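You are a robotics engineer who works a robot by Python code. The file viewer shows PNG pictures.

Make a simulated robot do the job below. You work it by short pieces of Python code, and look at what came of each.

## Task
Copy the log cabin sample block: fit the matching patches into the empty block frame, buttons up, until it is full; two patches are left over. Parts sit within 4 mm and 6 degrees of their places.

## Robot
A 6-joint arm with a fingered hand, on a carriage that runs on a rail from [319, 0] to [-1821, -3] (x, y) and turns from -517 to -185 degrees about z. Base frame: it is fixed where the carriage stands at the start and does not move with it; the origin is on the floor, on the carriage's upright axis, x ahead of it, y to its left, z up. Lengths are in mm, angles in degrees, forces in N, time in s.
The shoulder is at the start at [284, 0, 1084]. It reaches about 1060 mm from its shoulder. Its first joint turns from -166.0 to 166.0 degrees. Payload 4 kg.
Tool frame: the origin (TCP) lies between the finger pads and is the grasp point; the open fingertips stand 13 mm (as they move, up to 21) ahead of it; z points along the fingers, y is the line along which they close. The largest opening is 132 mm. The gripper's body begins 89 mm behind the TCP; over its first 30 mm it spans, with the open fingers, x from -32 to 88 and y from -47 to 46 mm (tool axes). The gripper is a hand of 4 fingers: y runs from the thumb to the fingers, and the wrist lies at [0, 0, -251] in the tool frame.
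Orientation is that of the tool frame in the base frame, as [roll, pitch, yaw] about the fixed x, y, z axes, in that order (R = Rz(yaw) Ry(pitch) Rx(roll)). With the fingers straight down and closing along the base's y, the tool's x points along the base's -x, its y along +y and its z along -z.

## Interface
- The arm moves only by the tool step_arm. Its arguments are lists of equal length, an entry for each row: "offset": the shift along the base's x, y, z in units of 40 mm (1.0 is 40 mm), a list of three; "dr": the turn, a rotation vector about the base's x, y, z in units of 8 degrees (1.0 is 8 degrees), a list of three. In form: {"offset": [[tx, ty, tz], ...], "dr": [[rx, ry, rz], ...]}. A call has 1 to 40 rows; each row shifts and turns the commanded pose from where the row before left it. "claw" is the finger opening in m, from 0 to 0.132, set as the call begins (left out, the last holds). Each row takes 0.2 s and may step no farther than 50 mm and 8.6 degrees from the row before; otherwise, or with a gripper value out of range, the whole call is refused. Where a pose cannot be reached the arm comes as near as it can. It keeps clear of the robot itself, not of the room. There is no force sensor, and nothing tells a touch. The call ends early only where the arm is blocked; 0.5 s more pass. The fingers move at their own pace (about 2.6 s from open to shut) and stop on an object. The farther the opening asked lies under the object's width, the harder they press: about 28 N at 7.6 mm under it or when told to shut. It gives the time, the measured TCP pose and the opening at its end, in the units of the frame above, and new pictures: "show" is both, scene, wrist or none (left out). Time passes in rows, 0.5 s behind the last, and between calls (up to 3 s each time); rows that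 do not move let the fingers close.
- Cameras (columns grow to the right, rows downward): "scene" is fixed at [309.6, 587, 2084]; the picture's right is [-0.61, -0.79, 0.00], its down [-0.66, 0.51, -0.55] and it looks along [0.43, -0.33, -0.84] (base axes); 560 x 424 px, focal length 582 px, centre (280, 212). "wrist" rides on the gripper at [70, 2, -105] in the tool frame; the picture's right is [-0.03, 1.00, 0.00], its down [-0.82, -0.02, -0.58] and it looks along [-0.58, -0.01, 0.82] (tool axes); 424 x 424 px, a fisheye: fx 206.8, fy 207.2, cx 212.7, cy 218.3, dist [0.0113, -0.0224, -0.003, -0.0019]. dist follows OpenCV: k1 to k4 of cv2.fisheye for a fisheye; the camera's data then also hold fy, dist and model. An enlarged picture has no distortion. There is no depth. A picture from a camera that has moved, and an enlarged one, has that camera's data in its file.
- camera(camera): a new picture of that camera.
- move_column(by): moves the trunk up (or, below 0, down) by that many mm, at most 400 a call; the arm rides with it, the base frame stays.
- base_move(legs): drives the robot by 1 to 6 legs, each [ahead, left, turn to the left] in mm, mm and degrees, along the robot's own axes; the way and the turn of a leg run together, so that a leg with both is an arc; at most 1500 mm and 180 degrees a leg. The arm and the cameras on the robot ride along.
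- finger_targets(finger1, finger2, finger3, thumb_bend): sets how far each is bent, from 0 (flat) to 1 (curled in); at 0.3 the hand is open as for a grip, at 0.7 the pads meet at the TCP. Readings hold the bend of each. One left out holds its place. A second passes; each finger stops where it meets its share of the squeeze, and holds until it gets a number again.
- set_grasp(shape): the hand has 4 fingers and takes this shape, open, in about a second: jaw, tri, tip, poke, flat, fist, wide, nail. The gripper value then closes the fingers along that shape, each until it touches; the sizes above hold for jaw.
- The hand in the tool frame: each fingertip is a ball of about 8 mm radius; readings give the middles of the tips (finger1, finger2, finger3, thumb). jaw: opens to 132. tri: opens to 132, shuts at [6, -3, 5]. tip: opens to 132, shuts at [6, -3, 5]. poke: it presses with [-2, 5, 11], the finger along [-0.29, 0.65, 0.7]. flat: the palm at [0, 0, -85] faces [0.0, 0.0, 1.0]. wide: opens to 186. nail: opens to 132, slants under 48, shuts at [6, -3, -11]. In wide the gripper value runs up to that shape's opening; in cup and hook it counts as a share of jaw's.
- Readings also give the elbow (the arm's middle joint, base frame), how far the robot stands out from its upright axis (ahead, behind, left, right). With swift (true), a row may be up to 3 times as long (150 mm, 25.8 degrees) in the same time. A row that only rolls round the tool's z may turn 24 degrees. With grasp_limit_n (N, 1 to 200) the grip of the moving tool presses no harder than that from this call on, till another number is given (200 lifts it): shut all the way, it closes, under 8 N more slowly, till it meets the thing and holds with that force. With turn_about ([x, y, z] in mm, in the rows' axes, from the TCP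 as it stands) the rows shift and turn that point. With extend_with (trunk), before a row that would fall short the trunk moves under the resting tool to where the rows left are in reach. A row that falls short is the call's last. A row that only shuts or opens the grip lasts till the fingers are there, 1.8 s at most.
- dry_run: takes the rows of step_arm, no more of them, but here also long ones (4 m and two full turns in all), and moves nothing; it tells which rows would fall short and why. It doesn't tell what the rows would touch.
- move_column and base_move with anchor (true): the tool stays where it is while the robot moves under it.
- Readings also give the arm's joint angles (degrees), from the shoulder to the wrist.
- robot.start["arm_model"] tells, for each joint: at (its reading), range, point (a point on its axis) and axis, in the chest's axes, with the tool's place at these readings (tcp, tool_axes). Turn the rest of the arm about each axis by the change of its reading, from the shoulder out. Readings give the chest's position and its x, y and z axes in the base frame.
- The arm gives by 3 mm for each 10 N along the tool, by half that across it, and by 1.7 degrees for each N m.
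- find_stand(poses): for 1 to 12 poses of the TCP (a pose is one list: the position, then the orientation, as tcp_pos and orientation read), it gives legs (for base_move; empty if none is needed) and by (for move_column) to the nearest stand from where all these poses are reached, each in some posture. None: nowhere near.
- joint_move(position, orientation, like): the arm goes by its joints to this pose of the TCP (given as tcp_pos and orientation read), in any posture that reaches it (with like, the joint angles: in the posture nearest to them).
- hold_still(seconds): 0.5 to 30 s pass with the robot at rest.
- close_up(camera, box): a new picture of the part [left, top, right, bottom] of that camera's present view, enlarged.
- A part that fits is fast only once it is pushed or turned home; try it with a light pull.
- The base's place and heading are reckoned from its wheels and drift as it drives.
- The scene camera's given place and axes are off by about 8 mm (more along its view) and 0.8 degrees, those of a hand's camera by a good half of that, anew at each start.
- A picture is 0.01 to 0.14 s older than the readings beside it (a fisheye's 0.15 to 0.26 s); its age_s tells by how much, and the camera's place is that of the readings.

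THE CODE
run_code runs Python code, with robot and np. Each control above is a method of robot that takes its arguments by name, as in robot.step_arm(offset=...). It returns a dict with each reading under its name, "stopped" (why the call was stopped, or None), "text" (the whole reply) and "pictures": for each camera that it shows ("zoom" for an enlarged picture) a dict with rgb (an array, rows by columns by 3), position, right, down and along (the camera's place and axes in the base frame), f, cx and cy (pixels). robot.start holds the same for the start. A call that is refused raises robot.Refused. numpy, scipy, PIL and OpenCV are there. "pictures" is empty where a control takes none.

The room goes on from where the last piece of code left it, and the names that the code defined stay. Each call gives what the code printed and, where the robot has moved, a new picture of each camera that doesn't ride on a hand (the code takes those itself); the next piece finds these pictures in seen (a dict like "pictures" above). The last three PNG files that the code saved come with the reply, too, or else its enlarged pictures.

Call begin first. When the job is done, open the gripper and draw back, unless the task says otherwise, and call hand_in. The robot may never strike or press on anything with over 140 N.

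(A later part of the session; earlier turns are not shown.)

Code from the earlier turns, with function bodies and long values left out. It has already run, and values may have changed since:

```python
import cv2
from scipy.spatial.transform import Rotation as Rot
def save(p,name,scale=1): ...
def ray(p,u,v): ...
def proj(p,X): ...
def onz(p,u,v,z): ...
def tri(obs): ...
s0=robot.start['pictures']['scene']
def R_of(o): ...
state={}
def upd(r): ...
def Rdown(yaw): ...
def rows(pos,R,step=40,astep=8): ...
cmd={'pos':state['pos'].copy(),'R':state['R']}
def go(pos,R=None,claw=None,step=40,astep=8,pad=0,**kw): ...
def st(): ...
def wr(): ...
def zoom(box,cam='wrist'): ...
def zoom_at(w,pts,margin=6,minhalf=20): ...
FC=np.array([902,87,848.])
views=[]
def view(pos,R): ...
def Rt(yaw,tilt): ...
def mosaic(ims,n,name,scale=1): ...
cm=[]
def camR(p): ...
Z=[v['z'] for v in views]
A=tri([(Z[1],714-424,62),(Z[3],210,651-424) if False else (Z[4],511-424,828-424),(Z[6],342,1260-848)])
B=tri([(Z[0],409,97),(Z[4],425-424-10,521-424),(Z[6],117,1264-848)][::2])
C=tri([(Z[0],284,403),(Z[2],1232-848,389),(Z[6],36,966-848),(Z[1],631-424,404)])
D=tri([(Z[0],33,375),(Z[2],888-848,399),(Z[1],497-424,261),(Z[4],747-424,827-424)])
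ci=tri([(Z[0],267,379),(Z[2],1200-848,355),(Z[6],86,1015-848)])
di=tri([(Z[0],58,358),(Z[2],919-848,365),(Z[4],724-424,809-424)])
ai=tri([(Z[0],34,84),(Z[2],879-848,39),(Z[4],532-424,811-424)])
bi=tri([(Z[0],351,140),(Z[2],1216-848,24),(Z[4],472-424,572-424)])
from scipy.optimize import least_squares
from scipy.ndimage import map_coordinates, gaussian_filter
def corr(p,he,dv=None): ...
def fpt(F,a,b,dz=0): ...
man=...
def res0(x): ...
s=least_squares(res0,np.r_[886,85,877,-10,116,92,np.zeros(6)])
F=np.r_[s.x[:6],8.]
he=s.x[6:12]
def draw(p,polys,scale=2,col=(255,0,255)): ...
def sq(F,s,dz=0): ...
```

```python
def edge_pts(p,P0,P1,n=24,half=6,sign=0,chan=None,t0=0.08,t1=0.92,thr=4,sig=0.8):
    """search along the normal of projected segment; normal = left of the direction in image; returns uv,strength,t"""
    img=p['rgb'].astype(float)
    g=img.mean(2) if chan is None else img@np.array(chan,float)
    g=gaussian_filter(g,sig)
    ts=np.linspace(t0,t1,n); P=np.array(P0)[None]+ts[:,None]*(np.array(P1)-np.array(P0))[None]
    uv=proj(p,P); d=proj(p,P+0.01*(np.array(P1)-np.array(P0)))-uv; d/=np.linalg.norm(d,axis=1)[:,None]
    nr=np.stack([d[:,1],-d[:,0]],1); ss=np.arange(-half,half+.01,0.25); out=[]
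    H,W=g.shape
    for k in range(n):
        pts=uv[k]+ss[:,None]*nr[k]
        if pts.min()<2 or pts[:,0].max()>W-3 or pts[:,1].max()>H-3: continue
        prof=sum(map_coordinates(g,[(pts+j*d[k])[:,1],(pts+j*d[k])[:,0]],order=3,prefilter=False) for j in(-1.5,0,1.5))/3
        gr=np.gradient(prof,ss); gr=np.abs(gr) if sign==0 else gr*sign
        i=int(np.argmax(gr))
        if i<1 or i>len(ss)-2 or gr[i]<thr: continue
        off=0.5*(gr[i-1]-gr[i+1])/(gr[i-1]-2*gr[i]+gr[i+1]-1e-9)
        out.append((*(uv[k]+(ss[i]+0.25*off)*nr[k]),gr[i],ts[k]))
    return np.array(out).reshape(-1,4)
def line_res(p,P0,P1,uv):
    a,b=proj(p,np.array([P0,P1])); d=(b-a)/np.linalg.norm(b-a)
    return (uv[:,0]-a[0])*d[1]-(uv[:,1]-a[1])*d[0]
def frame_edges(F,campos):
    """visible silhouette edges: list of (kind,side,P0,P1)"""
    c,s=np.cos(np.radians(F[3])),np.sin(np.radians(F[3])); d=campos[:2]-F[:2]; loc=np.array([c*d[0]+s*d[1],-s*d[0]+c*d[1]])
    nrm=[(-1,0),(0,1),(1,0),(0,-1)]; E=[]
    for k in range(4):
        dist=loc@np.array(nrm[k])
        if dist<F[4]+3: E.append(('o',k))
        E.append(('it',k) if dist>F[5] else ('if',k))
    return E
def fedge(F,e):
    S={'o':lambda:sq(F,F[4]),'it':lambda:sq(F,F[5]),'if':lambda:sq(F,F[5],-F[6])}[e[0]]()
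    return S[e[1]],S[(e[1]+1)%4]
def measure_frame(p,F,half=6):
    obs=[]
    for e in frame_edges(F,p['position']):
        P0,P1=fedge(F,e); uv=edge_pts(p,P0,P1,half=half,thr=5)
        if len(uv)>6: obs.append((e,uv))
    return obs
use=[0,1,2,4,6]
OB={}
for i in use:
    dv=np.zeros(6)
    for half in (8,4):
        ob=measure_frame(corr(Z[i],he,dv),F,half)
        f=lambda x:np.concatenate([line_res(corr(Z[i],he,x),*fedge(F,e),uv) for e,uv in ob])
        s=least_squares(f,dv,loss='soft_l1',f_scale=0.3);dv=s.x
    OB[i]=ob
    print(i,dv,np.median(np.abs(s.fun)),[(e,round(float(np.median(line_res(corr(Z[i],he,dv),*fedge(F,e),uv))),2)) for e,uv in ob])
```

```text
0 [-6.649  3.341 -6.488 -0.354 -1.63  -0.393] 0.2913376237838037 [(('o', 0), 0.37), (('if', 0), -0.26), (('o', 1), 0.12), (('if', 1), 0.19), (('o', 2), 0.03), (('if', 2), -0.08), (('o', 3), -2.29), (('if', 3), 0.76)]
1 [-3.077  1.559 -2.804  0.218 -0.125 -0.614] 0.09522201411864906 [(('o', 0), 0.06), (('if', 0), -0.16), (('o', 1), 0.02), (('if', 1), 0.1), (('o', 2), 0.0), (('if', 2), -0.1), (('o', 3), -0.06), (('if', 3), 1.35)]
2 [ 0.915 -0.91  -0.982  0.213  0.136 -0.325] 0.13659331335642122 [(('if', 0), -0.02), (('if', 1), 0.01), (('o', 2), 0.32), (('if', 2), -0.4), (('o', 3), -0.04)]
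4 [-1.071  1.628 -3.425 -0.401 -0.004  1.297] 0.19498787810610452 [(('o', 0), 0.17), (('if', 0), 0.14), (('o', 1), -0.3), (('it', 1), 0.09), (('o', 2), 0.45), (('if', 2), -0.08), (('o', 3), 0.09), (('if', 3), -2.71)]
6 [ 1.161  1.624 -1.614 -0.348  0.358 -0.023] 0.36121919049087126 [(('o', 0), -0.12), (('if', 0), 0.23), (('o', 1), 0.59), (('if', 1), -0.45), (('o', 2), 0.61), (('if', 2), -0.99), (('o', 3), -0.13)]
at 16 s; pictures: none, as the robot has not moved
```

```python
def settle(t=0.8): return upd(robot.hold_still(seconds=t))
def zoom_fit(w,pts,margin=10):
    # choose a box whose undistorted view holds the points
    return zoom_at(w,pts,margin)
views=[]
def view(pos,R,pts):
    go(pos,R); r=settle(); w=wr(); z=zoom_at(corr(w,he),pts,margin=4)
    views.append(dict(pos=np.array(r['tcp_pos']),ori=r['orientation'],w=w,z=z,cpos=np.array(pos,float),cR=R,j=r['joint angles'])); st()
FC=F[:3].copy()
for yaw,back,zz,tilt in [(-190,40,1040,0),(-190,-30,1050,18),(-100,-30,1040,18),(-100,50,1030,0),(-100,40,1100,0),(-10,50,1030,0),(-10,-50,1040,25),(-10,40,1120,0),(75,40,1040,0),(75,-30,1050,18)]:
    a=np.radians(yaw)
    view((FC[0]-back*np.cos(a),FC[1]-back*np.sin(a),zz),Rt(yaw,tilt),sq(F,F[4]))
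Z=[v['z'] for v in views]
mosaic([draw(corr(z,he),[sq(F,F[4]),sq(F,F[5])],1) for z in Z],4,'a.png')
```

```text
t 17.2 pos [926.0, 74.2, 1040.4] ori [-179.7, 0.0, -9.8] w 131.8 cmd [ 926.7   74.7 1040. ]
t 18.9 pos [858.5, 85.2, 1049.0] ori [180.0, -18.0, -9.8] w 131.8 cmd [ 857.7   86.9 1050. ]
t 22.7 pos [879.7, 51.3, 1039.0] ori [179.8, -18.0, 79.7] w 131.8 cmd [ 882.1   52.1 1040. ]
t 24.6 pos [894.3, 129.6, 1030.7] ori [180.0, -0.1, 80.1] w 131.8 cmd [ 895.9  130.9 1030. ]
t 26.2 pos [895.3, 122.2, 1099.7] ori [-179.9, -0.1, 80.1] w 131.8 cmd [ 894.2  121.1 1100. ]
t 29.9 pos [838.0, 89.6, 1029.4] ori [179.8, 0.1, 170.1] w 131.8 cmd [ 838.    90.3 1030. ]
t 31.9 pos [935.1, 70.8, 1040.4] ori [-180.0, -25.0, 170.1] w 131.8 cmd [ 936.5   73.  1040. ]
t 33.9 pos [845.7, 85.0, 1119.5] ori [179.9, -0.1, 170.1] w 131.8 cmd [ 847.9   88.6 1120. ]
t 37.3 pos [875.0, 41.4, 1039.9] ori [-179.8, -0.2, -105.2] w 131.8 cmd [ 876.9   43.  1040. ]
t 39.6 pos [893.0, 108.8, 1049.8] ori [-179.9, -17.8, -105.1] w 131.8 cmd [ 895.   110.6 1050. ]
at 40 s; pictures: scene, a.png
```

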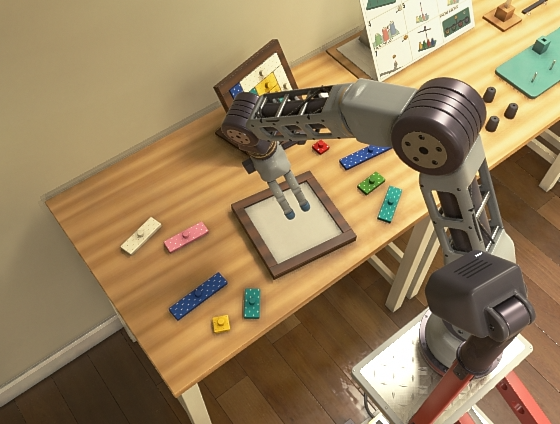

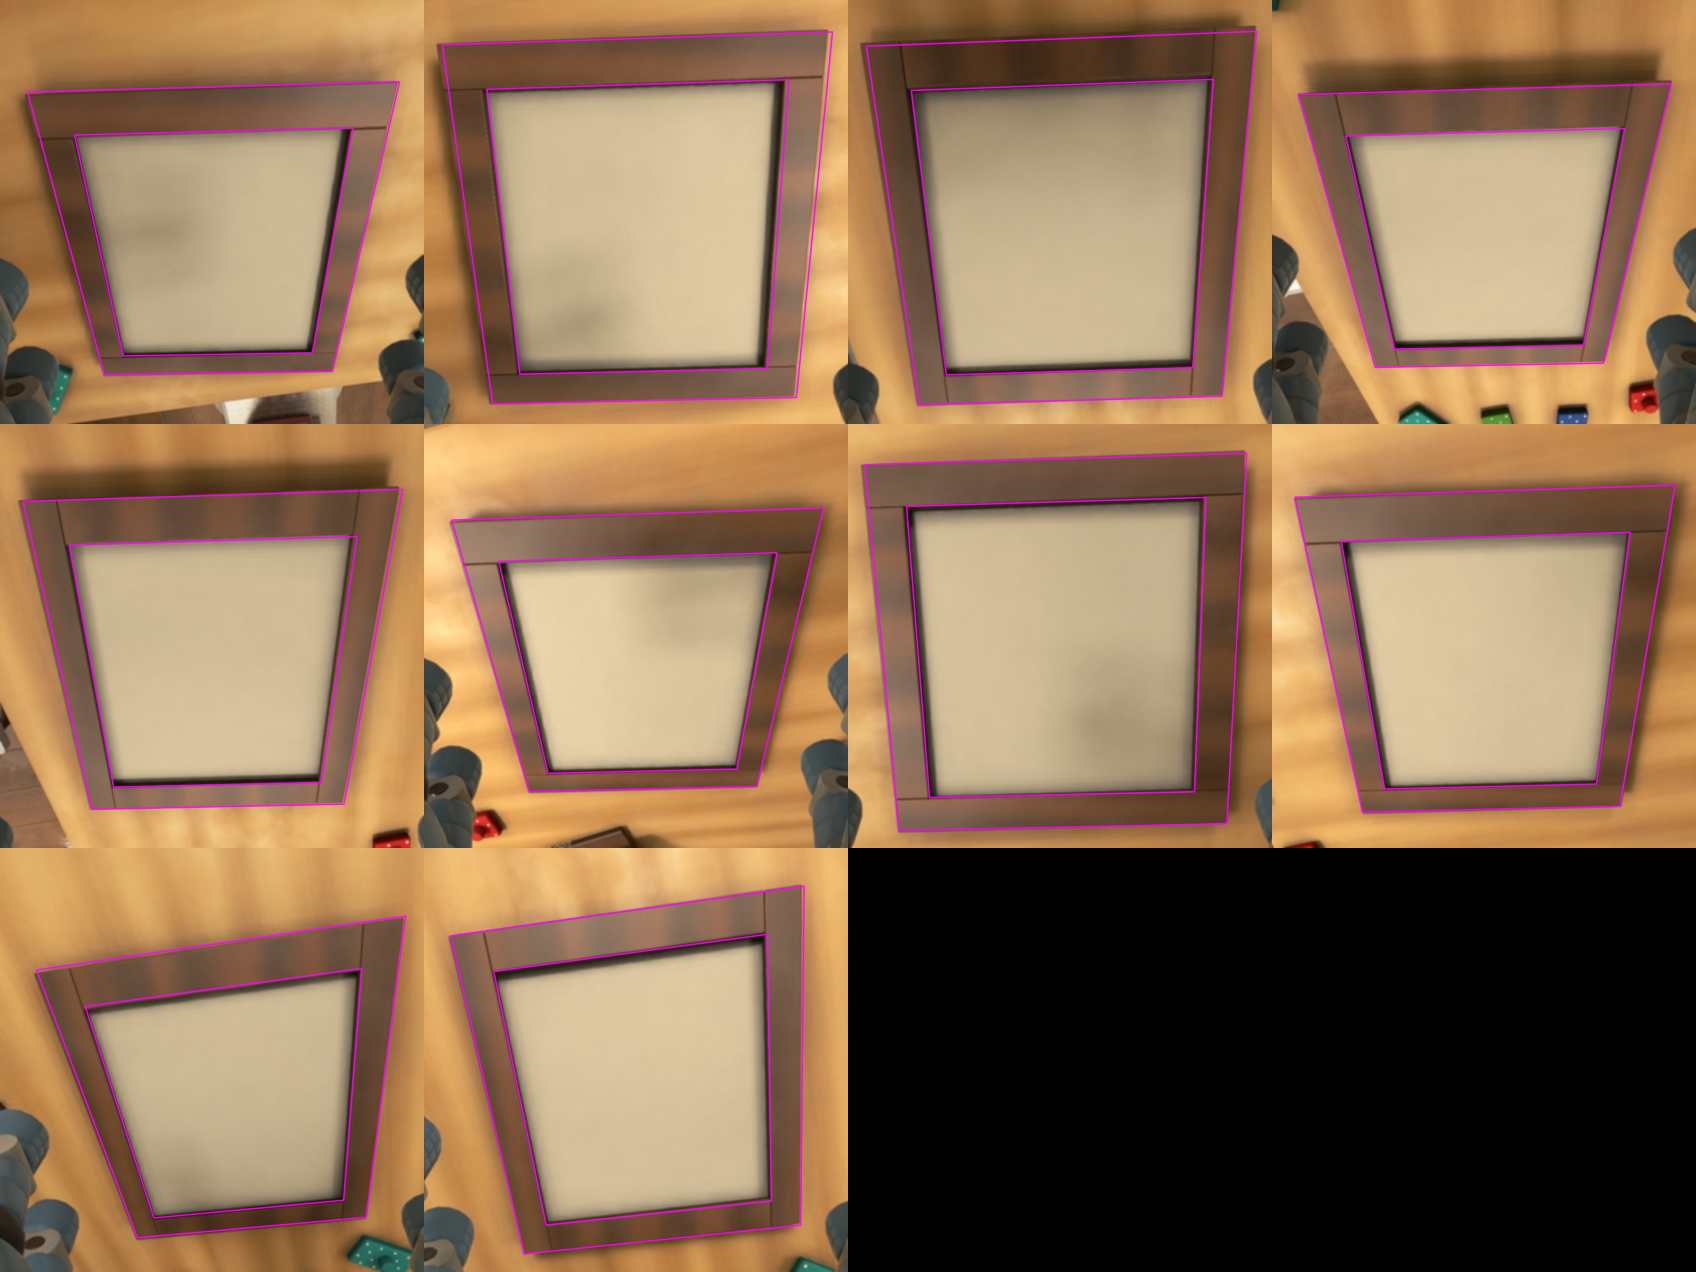

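```python
OB=[]
for i,z in enumerate(Z):
    dv=np.zeros(6)
    for half in (8,4):
        ob=[(e,uv) for e,uv in measure_frame(corr(z,he,dv),F,half) if e[0]!='if' or half==8]
        f=lambda x:np.r_[np.concatenate([line_res(corr(z,he,x),*fedge(F,e),uv) for e,uv in ob]),x[:3]/5,x[3:]/0.5]
        s=least_squares(f,dv,loss='soft_l1',f_scale=0.3);dv=s.x
    OB.append(ob)
def src_cam(v,mode):
    z=dict(v['z'])
    if mode=='cam': return z
    Rm=Rot.from_rotvec([-27.35,-28.02,88.28],degrees=True)
    if mode=='tcp': R=R_of(v['ori']);p=v['pos']
    if mode=='cmd': R=v['cR'];p=v['cpos']
    Rc=(R*Rm).as_matrix(); z['position']=p+R.apply([69.8,1.8,-105.5]); z['right']=Rc[:,0];z['down']=Rc[:,1];z['along']=Rc[:,2]
    return z
def BA(mode,sp=0.5,sr=0.08):
    C=[src_cam(v,mode) for v in views];n=len(C)
    def f(x):
        Fx=np.r_[x[:6],8];h=x[6:12];out=[]
        for i in range(n):
            dv=x[12+6*i:18+6*i];q=corr(C[i],h,dv)
            for e,uv in OB[i]: out.append(line_res(q,*fedge(Fx,e),uv)/0.7)
            out.append(dv[:3]/sp);out.append(dv[3:]/sr)
        out+= [h[:3]/3,h[3:]/0.4]
        return np.concatenate(out)
    s=least_squares(f,np.r_[F[:6],he,np.zeros(6*n)],loss='soft_l1')
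    cov=np.linalg.inv(s.jac.T@s.jac)
    print(mode,s.cost,s.x[:12],'\n sd',np.sqrt(np.diag(cov))[:12]);print(s.x[12:].reshape(-1,6))
    return s.x
for m in('cam','tcp','cmd'): X=BA(m); globals()['X_'+m]=X
```

```text
cam 61.398806957401675 [887.414  82.095 884.783  -9.581 114.203  90.899  -1.544  -0.482  -0.454  -0.386   0.235   0.1  ] 
 sd [0.263 0.244 1.329 0.291 0.66  0.527 0.515 0.812 2.019 0.061 0.14  0.263]
[[ 0.694  0.435 -0.165  0.04   0.034  0.116]
 [-0.126 -0.511  0.39  -0.039  0.017  0.046]
 [ 0.126 -0.133 -1.91   0.019 -0.033 -0.016]
 [-0.89  -0.183  0.56  -0.061  0.076 -0.054]
 [ 0.489 -0.134 -0.067 -0.032 -0.049  0.007]
 [-0.208  0.154  0.206  0.016 -0.005  0.006]
 [-0.305  0.183 -0.302  0.046  0.059 -0.036]
 [-0.112 -0.225 -0.002 -0.038  0.056 -0.061]
 [ 0.045  0.201 -0.555 -0.068 -0.004  0.01 ]
 [ 0.214  0.166  1.316  0.049 -0.034 -0.013]]
tcp 64.36226845899819 [888.145  80.937 884.047  -9.477 113.755  90.541  -1.663  -0.903   1.293  -0.457   0.285   0.004] 
 sd [0.242 0.305 1.359 0.286 0.836 0.666 0.521 0.867 2.421 0.062 0.14  0.258]
[[ 0.044 -0.574  0.179 -0.082  0.12   0.215]
 [-0.044  0.447 -0.347  0.081 -0.008 -0.057]
 [ 0.639 -0.004  0.49   0.068 -0.088  0.052]
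 [ 0.026  0.192 -0.277  0.012  0.005  0.018]
 [-0.271 -0.332 -0.345 -0.026  0.049 -0.011]
 [-0.855 -0.398  1.416 -0.072 -0.001 -0.051]
 [-0.013 -0.096 -0.285  0.013  0.014 -0.021]
 [ 0.01   0.68   0.77   0.057 -0.029 -0.048]
 [ 0.12   1.493 -0.157  0.019 -0.009  0.051]
 [ 0.141 -0.43  -0.219 -0.055 -0.014 -0.007]]
cmd 76.13077218083876 [888.971  81.989 884.318  -9.287 113.909  90.66   -2.026  -0.866   0.6    -0.37    0.36   -0.203] 
 sd [0.286 0.289 1.449 0.311 0.789 0.629 0.543 0.85  2.246 0.064 0.148 0.279]
[[ 0.101  0.266  0.507  0.058  0.202  0.381]
 [ 0.574  0.105 -1.309  0.033 -0.058  0.082]
 [ 0.193 -0.283 -0.491  0.007 -0.08  -0.284]
 [-0.407 -0.251  0.355 -0.032  0.05   0.056]
 [ 0.762  1.133 -0.219  0.051 -0.047  0.062]
 [ 0.161  0.138  0.863  0.021 -0.172 -0.011]
 [ 0.033 -0.928 -0.019 -0.027  0.009  0.027]
 [-0.397 -0.317  0.738 -0.053  0.043 -0.031]
 [-0.395  1.14  -0.097 -0.028  0.045 -0.114]
 [-0.425 -0.229 -0.517  0.007  0.023 -0.109]]
at 40 s; pictures: none, as the robot has not moved
```

```python
F=np.r_[X_cam[:6],8.];he=X_cam[6:12].copy()
rough={}
for n,a in dict(yel2=(419.5,154),green=(372.5,181),teal3=(390.5,202.5),blue5=(370,151),red=(321,145),white4=(331.5,107),white3=(140,233),pink=(186,234),blue4=(198.5,293),yel1=(221,322),teal2=(252,301),f1=(310,171),f2=(356,237),f3=(274,277),f4=(232,205)).items():
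    rough[n]=onz(s0,*a,886);print(n,rough[n])
print(sq(F,F[4]))
go((850,-150,1040),Rdown(0));settle();st()
w=wr();wa=w;save(w,'a.png',2)
wc=corr(w,he)
def box_pts(c,h): return [np.array(c)+[a*h,b*h,0] for a in(-1,1) for b in(-1,1)]
za={n:zoom_at(wc,box_pts(rough[n],h),margin=0) for n,h in[('teal3',70),('green',50),('blue5',100),('red',35)]}
mosaic(list(za.values()),2,'b.png',1.4)
```

```text
yel2 [ 845.941 -291.696  886.   ]
green [ 856.876 -134.511  886.   ]
teal3 [ 780.898 -124.904  886.   ]
blue5 [ 932.96  -195.838  886.   ]
red [1027.647 -106.911  886.   ]
white4 [1114.34 -217.64  886.  ]
white3 [1084.641  411.253  886.   ]
pink [1014.723  325.563  886.   ]
blue4 [866.876 387.287 886.   ]
yel1 [778.681 386.709 886.   ]
teal2 [777.373 303.667 886.   ]
f1 [978.792 -29.072 886.   ]
f2 [759.09    9.211 886.   ]
f3 [794.625 228.601 886.   ]
f4 [1015.603  190.241  886.   ]
[[ 755.795  -11.506  884.783]
 [ 793.813  213.714  884.783]
 [1019.033  175.696  884.783]
 [ 981.015  -49.524  884.783]]
t 42.9 pos [846.6, -152.1, 1039.0] ori [179.8, 0.0, -179.8] w 131.8 cmd [ 850. -150. 1040.]
at 43 s; pictures: scene, a.png, b.png
```

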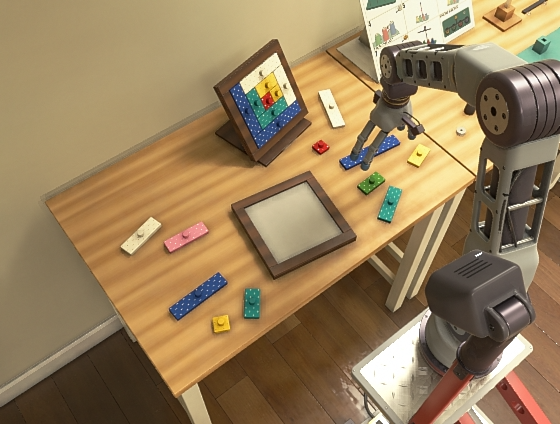

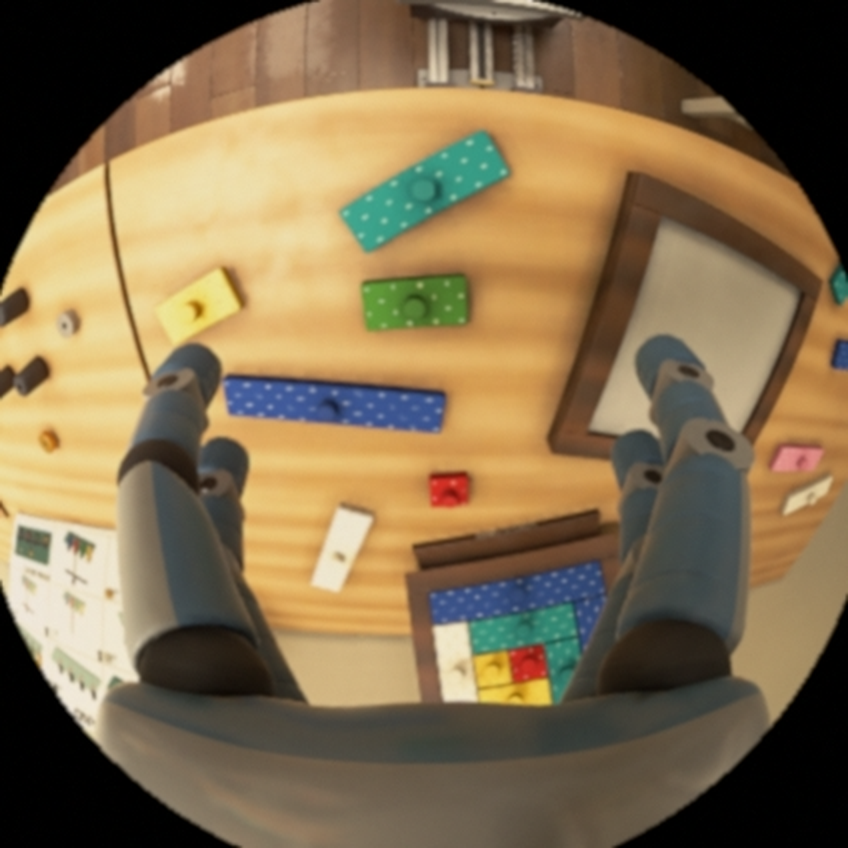

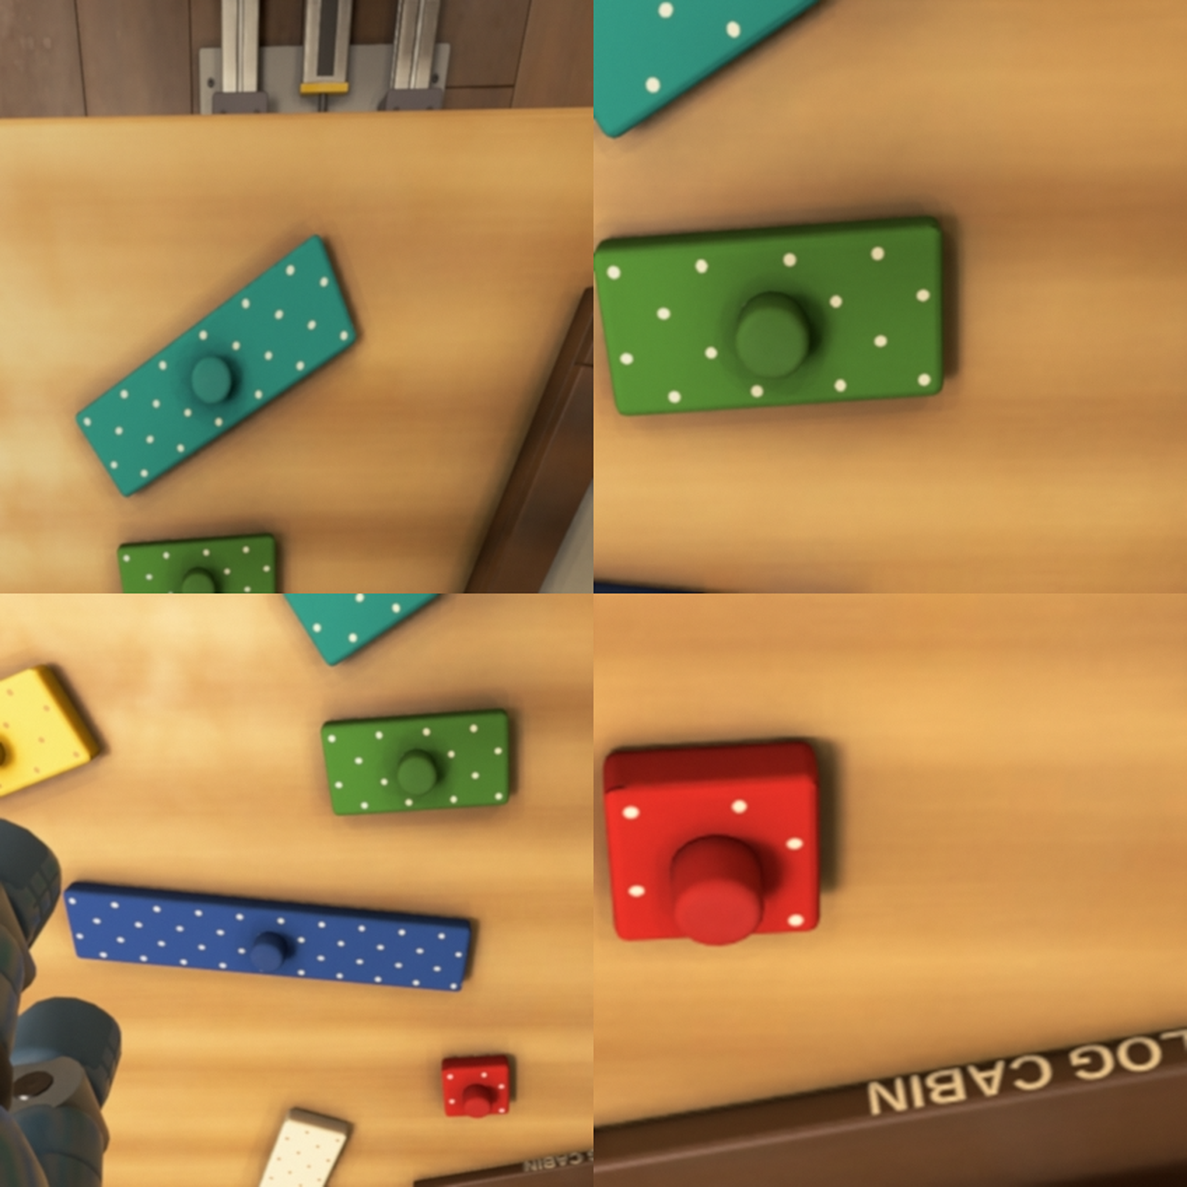

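```python
def sync():
    r=state['r']; cmd['pos']=np.array(r['tcp_pos'],float)
def shot(pts,margin=0):
    w=wr(); return corr(zoom_at(corr(w,he),pts,margin=margin),he)
G=[corr(za['green'],he)]
gc=onz(G[0],(772-594)/1.4,318/1.4,882);print(gc)
sync();go((780,-150,980),Rdown(0));settle();st();G.append(shot(box_pts(gc,42)))
sync();go((880,-150,980),Rdown(-90));settle();st();G.append(shot(box_pts(gc,42)))
sync();go((850,-60,980),Rdown(-90));settle();st();G.append(shot(box_pts(gc,42)))
mosaic(G,2,'a.png',1.5)
```

```text
[ 855.093 -157.046  882.   ]
t 44.6 pos [782.3, -149.2, 979.8] ori [179.8, 0.0, -179.8] w 131.8 cmd [ 780. -150.  980.]
t 48.2 pos [877.4, -150.0, 981.0] ori [-179.9, 0.1, 90.3] w 131.8 cmd [ 880. -150.  980.]
t 50.1 pos [853.3, -61.6, 979.9] ori [-179.9, 0.0, 90.4] w 131.8 cmd [850. -60. 980.]
at 50 s; pictures: scene, a.png
```

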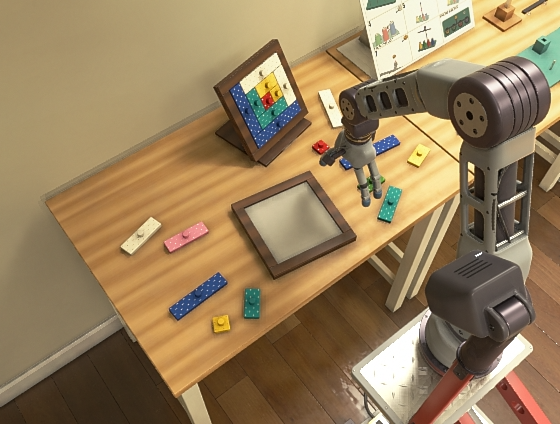

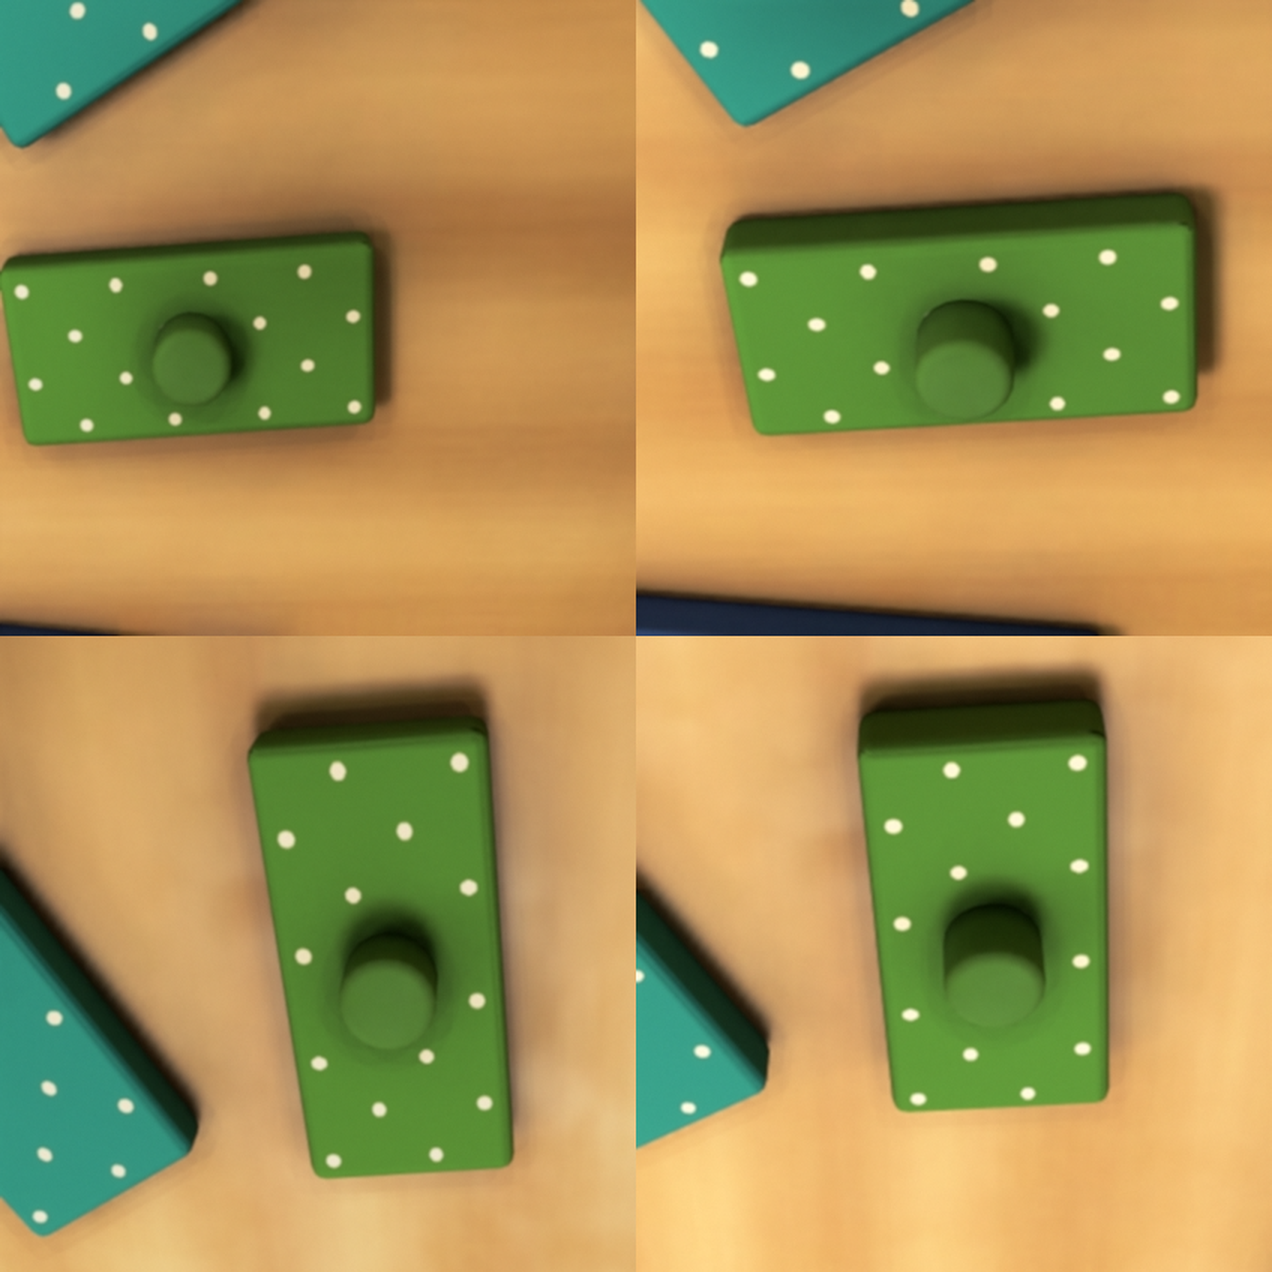

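```python
from scipy import ndimage as ndi
def dots(p,dark=False,amin=4,amax=400,thr=40,k=21):
    g=p['rgb'].astype(np.float32); g=g[:,:,2] if not dark else 255-g[:,:,1]
    th=cv2.morphologyEx(gaussian_filter(g,0.6),cv2.MORPH_TOPHAT,cv2.getStructuringElement(cv2.MORPH_ELLIPSE,(k,k)))
    lab,n=ndi.label(th>thr);out=[]
    for i,sl in enumerate(ndi.find_objects(lab)):
        m=lab[sl]==i+1
        if amin<=m.sum()<=amax and max(m.shape)<2.6*min(m.shape)+1:
            wgt=(th[sl]-thr)*m; cy,cx=ndi.center_of_mass(wgt); out.append((cx+sl[1].start,cy+sl[0].start))
    return np.array(out).reshape(-1,2)
D=[dots(g,thr=60) for g in G]
P=[np.array([onz(g,*d,882) for d in Dk]) for g,Dk in zip(G,D)]
for X0 in P[0]:
    if abs(X0[0]-gc[0])>20: continue
    obs=[]
    for g,Dk,Pk in zip(G,D,P):
        d=np.linalg.norm(Pk-X0,axis=1);j=d.argmin()
        if d[j]<5: obs.append((g,*Dk[j]))
    X,e=tri(obs);print(X,np.round(e,2))
bt=tri([(G[0],191/1.5,368/1.5),(G[1],(965-636)/1.5,381/1.5),(G[2],388/1.5,(1004-636)/1.5),(G[3],(995-636)/1.5,(991-636)/1.5)]);print('button top',bt)
print('dia',np.linalg.norm(onz(G[3],(945-636)/1.5,(991-636)/1.5,bt[0][2])-onz(G[3],(1045-636)/1.5,(991-636)/1.5,bt[0][2])))
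for zt in(882,):
  print([onz(G[3],(u-636)/1.5,(v-636)/1.5,zt) for u,v in[(859,754),(1106,741),(1109,1101),(895,1112)]])
  print([onz(G[1],(u-636)/1.5,(v)/1.5,zt) for u,v in[(721,255),(1195,226),(1196,409),(756,436)]])
for zb in (870,872,874): print(zb,onz(G[3],(985-636)/1.5,(706-636)/1.5,zb),onz(G[1],(960-636)/1.5,204/1.5,zb))
```

```text
[ 838.879 -188.36   888.267] [1.66 1.66]
[ 844.572 -135.871  875.763] [0.21 0.21]
[ 845.413 -153.486  875.701] [0.2 0.2]
[ 846.29  -171.214  875.609] [0.2 0.2]
[ 847.142 -188.951  875.558] [0.2 0.2]
[ 852.954 -126.548  875.825] [0.21 0.21]
[ 853.823 -144.245  875.731] [0.21 0.21]
[ 855.54  -179.605  875.589] [0.21 0.21]
[ 862.106 -135.047  875.8  ] [0.21 0.21]
[ 863.819 -170.377  875.663] [0.21 0.21]
[ 864.691 -188.114  875.581] [0.21 0.21]
[ 870.477 -125.712  875.863] [0.21 0.21]
[ 871.341 -143.427  875.794] [0.22 0.22]
[ 577.142 -130.258 1689.057] [0.]
[ 873.096 -178.779  875.6  ] [0.22 0.22]
button top (array([ 860.791, -157.507,  884.067]), [1.2461784728570169, 0.20163482530496427, 1.2775392744594638, 1.141869323961095])
dia 14.727752389666813
[array([ 842.386, -118.665,  882.   ]), array([ 875.658, -117.301,  882.   ]), array([ 878.919, -183.477,  882.   ]), array([ 845.449, -185.1  ,  882.   ])]
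[array([ 838.907, -191.243,  882.   ]), array([ 835.855, -124.107,  882.   ]), array([ 868.351, -122.64 ,  882.   ]), array([ 871.701, -189.914,  882.   ])]
870 [ 859.794 -118.67   870.   ] [ 838.494 -157.521  870.   ]
872 [ 859.725 -117.475  872.   ] [ 837.315 -157.435  872.   ]
874 [ 859.657 -116.28   874.   ] [ 836.136 -157.35   874.   ]
at 50 s; pictures: none, as the robot has not moved
```

```python
P=[np.array([onz(g,*d,875) for d in Dk]) for g,Dk in zip(G,D)]
XX=[]
for X0 in P[0]:
    if abs(X0[0]-gc[0])>22: continue
    obs=[];ds=[]
    for g,Dk,Pk in zip(G,D,P):
        d=np.linalg.norm(Pk-X0,axis=1);j=d.argmin()
        if d[j]<5: obs.append((g,*Dk[j]));ds.append((Pk[j]-X0)[:2])
    if len(obs)>2:
        X,e=tri(obs);print(X,np.round(e,2),np.round(np.array(ds).ravel(),1));XX.append(X)
zt=np.mean(XX,0)[2]
print([onz(G[3],(u-636)/1.5,(v-636)/1.5,zt) for u,v in[(859,754),(1106,741),(1109,1101),(895,1112)]])
print([onz(G[1],(u-636)/1.5,(v)/1.5,zt) for u,v in[(721,255),(1195,226),(1196,409),(756,436)]])
for zb in (862,864,866,868): print(zb,onz(G[3],(985-636)/1.5,(706-636)/1.5,zb),onz(G[1],(960-636)/1.5,204/1.5,zb))
```

```text
[ 846.325 -135.786  872.908] [1.02 0.13 1.06 0.84] [ 0.   0.   0.3 -0.4  2.8  1.   1.6  0.3]
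[ 847.161 -153.659  872.924] [1.03 0.1  1.03 0.84] [ 0.   0.   0.2 -0.4  2.8  0.9  1.6  0.2]
[ 848.024 -171.636  872.946] [1.05 0.08 1.02 0.85] [ 0.   0.   0.2 -0.4  2.8  0.7  1.6  0.1]
[ 848.871 -189.61   872.984] [1.08 0.08 1.01 0.85] [ 0.   0.   0.2 -0.4  2.8  0.6  1.6 -0. ]
[ 854.868 -126.315  872.876] [1.05 0.15 1.1  0.85] [ 0.   0.   0.3 -0.4  2.8  1.1  1.7  0.3]
[ 855.71  -144.287  872.905] [1.06 0.12 1.07 0.86] [ 0.   0.   0.3 -0.4  2.8  0.9  1.7  0.2]
[ 857.404 -180.143  872.939] [1.09 0.08 1.04 0.86] [ 0.   0.   0.2 -0.4  2.9  0.7  1.7  0. ]
[ 864.16  -134.943  872.865] [1.09 0.13 1.12 0.86] [ 0.   0.   0.3 -0.4  2.9  1.   1.7  0.3]
[ 866.253 -170.823  871.483] [1.04 0.51 0.57] [ 0.   0.   0.2 -0.4  2.9  0.7]
[ 866.695 -188.77   872.934] [1.13 0.1  1.07 0.87] [ 0.   0.   0.2 -0.5  2.9  0.6  1.7 -0. ]
[ 872.693 -125.457  872.852] [1.11 0.16 1.17 0.87] [ 0.   0.   0.3 -0.4  2.9  1.1  1.7  0.3]
[ 873.545 -143.449  872.862] [1.13 0.13 1.14 0.88] [ 0.   0.   0.3 -0.4  3.   0.9  1.7  0.2]
[ 874.387 -161.348  873.03 ] [1.14 1.12 0.87] [0.  0.  3.  0.8 1.7 0.1]
[ 875.238 -179.311  872.896] [1.15 0.1  1.11 0.88] [ 0.   0.   0.2 -0.5  3.   0.7  1.7  0. ]
[array([ 841.935, -124.477,  872.815]), array([ 876.709, -123.051,  872.815]), array([ 880.117, -192.214,  872.815]), array([ 845.137, -193.91 ,  872.815])]
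[array([ 844.66 , -193.181,  872.815]), array([ 841.471, -123.013,  872.815]), array([ 875.434, -121.48 ,  872.815]), array([ 878.936, -191.792,  872.815])]
862 [ 860.07 -123.45  862.  ] [ 843.211 -157.862  862.   ]
864 [ 860.001 -122.255  864.   ] [ 842.031 -157.777  864.   ]
866 [ 859.932 -121.06   866.   ] [ 840.852 -157.691  866.   ]
868 [ 859.863 -119.865  868.   ] [ 839.673 -157.606  868.   ]
at 50 s; pictures: none, as the robot has not moved
```

```python
sync();go((850,-150,980),Rdown(0));
ims=[]
for sh in('tip','nail','tri'):
    r=upd(robot.set_grasp(shape=sh));print(sh,r['width'],r['fingertips'],r['bend'])
    for c in(0.04,0.026,0.014):
        r=upd(robot.step_arm(offset=[[0,0,0]],dr=[[0,0,0]],claw=c));r=settle(1.0);print(c,r['t'],r['tcp_pos'],r['width'],r['fingertips'],r['bend'])
    ims.append(wr())
    ims.append(zoom([140,140,290,290]))
mosaic(ims[::2]+ims[1::2],3,'a.png',1.2)
```

```text
tip 131.8 [[18.2, 74.1, 5.4], [-18.1, 73.7, 4.9], [-18.2, -73.2, 5.1], [17.4, -74.5, 4.8]] [0.3, 0.3, 0.3, 0.3]
0.04 57.4 [846.4, -149.3, 980.6] 40.0 [[18.6, 28.4, 5.5], [-18.4, 27.5, 5.3], [-17.6, -28.1, 5.6], [17.5, -28.0, 4.5]] [0.58, 0.58, 0.58, 0.58]
0.026 59.4 [846.4, -149.3, 980.6] 24.9 [[17.7, 20.9, 4.9], [-18.2, 21.3, 5.0], [-18.3, -19.7, 5.3], [18.3, -21.7, 4.7]] [0.62, 0.62, 0.62, 0.62]
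0.014 61.2 [846.4, -149.3, 980.6] 14.2 [[17.8, 15.1, 5.4], [-18.3, 14.5, 5.1], [-18.4, -15.2, 5.5], [17.2, -15.2, 5.5]] [0.66, 0.66, 0.66, 0.65]
nail 123.6 [[17.9, 70.7, 4.7], [-18.2, 71.9, 5.5], [-18.8, -72.7, 6.0], [17.6, -72.9, 5.6]] [0.31, 0.31, 0.31, 0.32]
0.04 65.7 [846.4, -149.3, 980.6] 38.8 [[18.0, 26.6, -10.6], [-18.2, 26.5, -11.0], [-17.6, -27.6, -10.7], [18.3, -27.6, -10.7]] [0.62, 0.62, 0.62, 0.46]
0.026 68.0 [846.4, -149.3, 980.6] 24.3 [[18.4, 20.7, -11.2], [-17.4, 21.0, -11.4], [-17.7, -20.9, -11.0], [18.2, -20.9, -10.7]] [0.67, 0.67, 0.67, 0.51]
0.014 70.1 [846.4, -149.3, 980.6] 13.3 [[18.3, 14.8, -10.5], [-17.4, 15.0, -11.1], [-17.9, -14.4, -10.3], [17.5, -15.6, -10.8]] [0.71, 0.71, 0.71, 0.56]
tri 127.2 [[18.4, 73.5, 6.5], [-17.7, 72.1, 6.9], [-18.1, -73.3, 6.3], [18.1, -73.8, 5.4]] [0.31, 0.31, 0.31, 0.32]
0.04 74.5 [846.4, -149.3, 980.6] 39.4 [[18.8, 27.7, 5.5], [-17.6, 28.0, 5.1], [-17.6, -27.5, 5.2], [17.5, -27.9, 5.3]] [0.58, 0.58, 0.58, 0.58]
0.026 76.6 [846.4, -149.3, 980.6] 25.8 [[18.1, 20.6, 5.0], [-18.1, 21.0, 5.0], [-18.5, -20.1, 5.6], [18.1, -21.1, 5.1]] [0.62, 0.62, 0.62, 0.62]
0.014 78.7 [846.4, -149.3, 980.6] 14.7 [[17.7, 13.5, 4.5], [-17.5, 15.6, 5.1], [-17.3, -15.3, 5.2], [17.8, -15.3, 4.3]] [0.66, 0.66, 0.66, 0.65]
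at 79 s; pictures: scene, a.png
```

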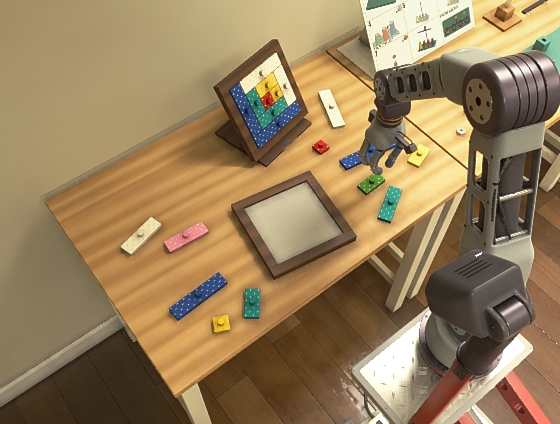

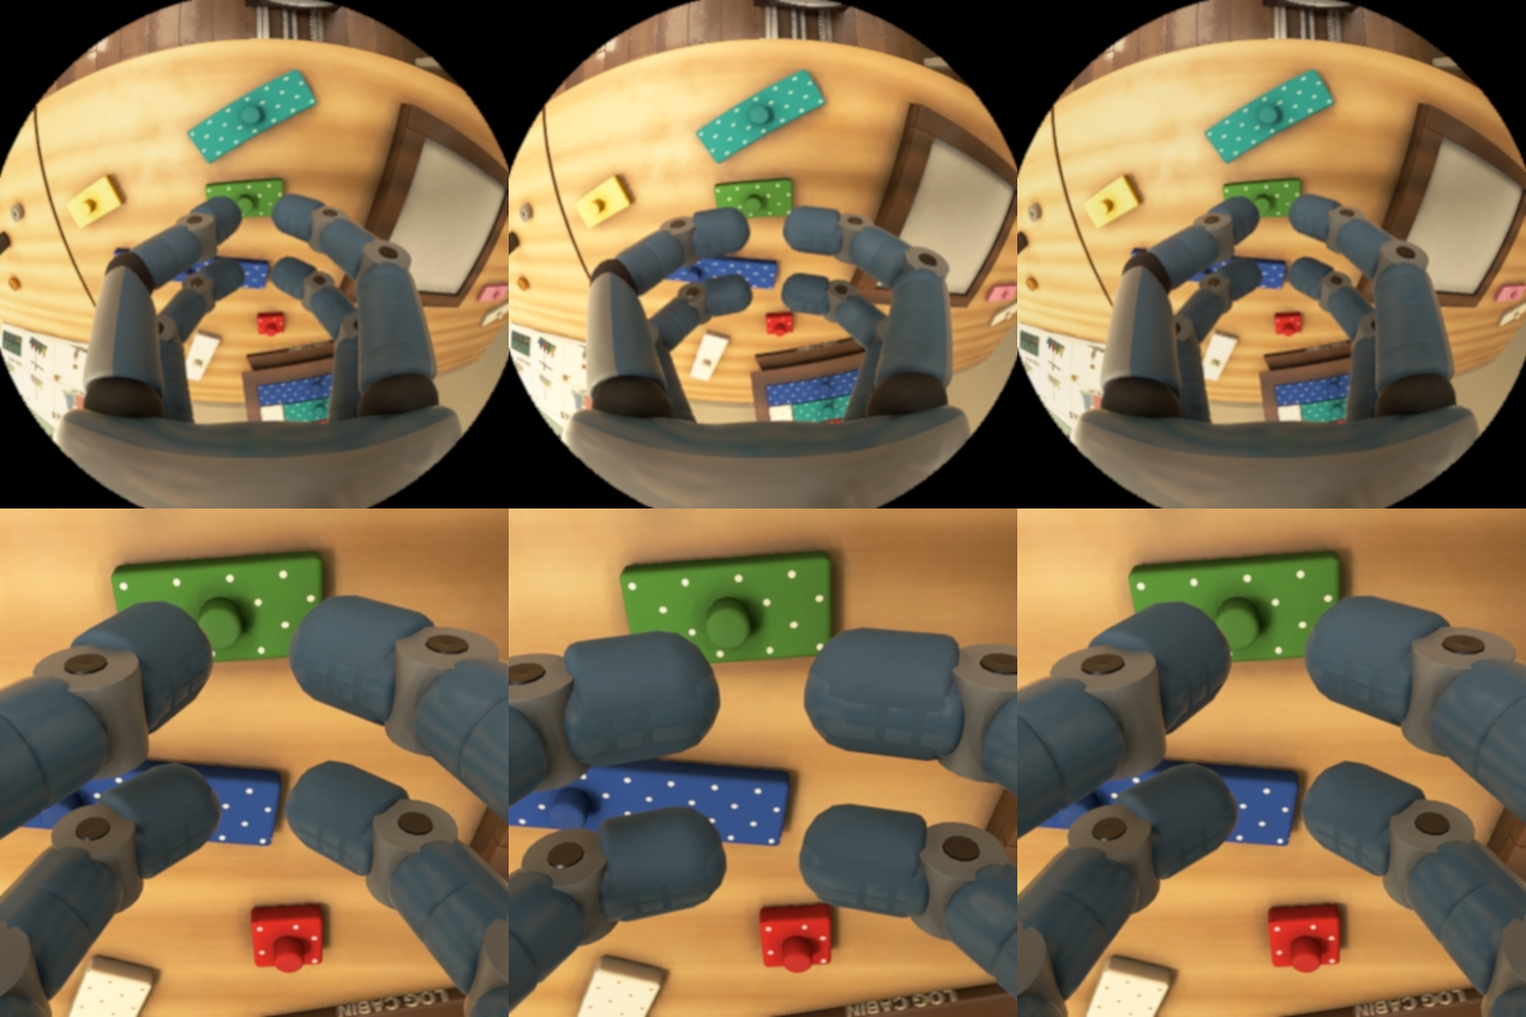

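```python
r=upd(robot.set_grasp(shape='tip'))
r=upd(robot.step_arm(offset=[[0,0,0]],dr=[[0,0,0]],claw=0.03));r=settle(1.0)
ims=[]
for b in(0.15,0.0,0.45,0.8,1.0):
    r=upd(robot.finger_targets(finger2=b,finger3=b));r=settle(1.5);print(b,r['t'],r['tcp_pos'],r['width'],r['shape'],r['fingertips'],r['bend'])
    ims.append(wr())
mosaic(ims,3,'a.png',1.2)
```

```text
0.15 86.1 [846.4, -149.3, 980.6] 30.6 fingers [[18.1, 23.3, 5.6], [-18.4, 89.5, -1.8], [-17.9, -88.7, -3.3], [17.3, -22.8, 4.8]] [0.61, 0.16, 0.16, 0.61]
0.0 88.5 [846.4, -149.3, 980.6] 30.9 fingers [[18.1, 23.3, 5.6], [-17.5, 104.0, -13.1], [-18.0, -104.5, -12.8], [17.3, -22.8, 4.8]] [0.61, 0.0, 0.0, 0.61]
0.45 91.3 [846.4, -149.3, 980.6] 30.9 fingers [[18.1, 23.3, 5.6], [-18.3, 49.8, 4.9], [-18.3, -49.4, 4.8], [17.3, -22.8, 4.8]] [0.61, 0.45, 0.45, 0.61]
0.8 94.0 [846.4, -149.3, 980.6] 30.8 fingers [[18.1, 23.3, 5.6], [-18.0, 5.5, -0.7], [-17.8, -4.7, -1.3], [17.3, -22.8, 4.8]] [0.61, 0.73, 0.73, 0.61]
1.0 96.3 [846.4, -149.3, 980.6] 30.8 fingers [[18.1, 23.3, 5.6], [-18.1, 6.1, -2.8], [-17.9, -3.6, -2.7], [17.3, -22.8, 4.8]] [0.61, 0.73, 0.73, 0.61]
at 96 s; pictures: scene, a.png
```

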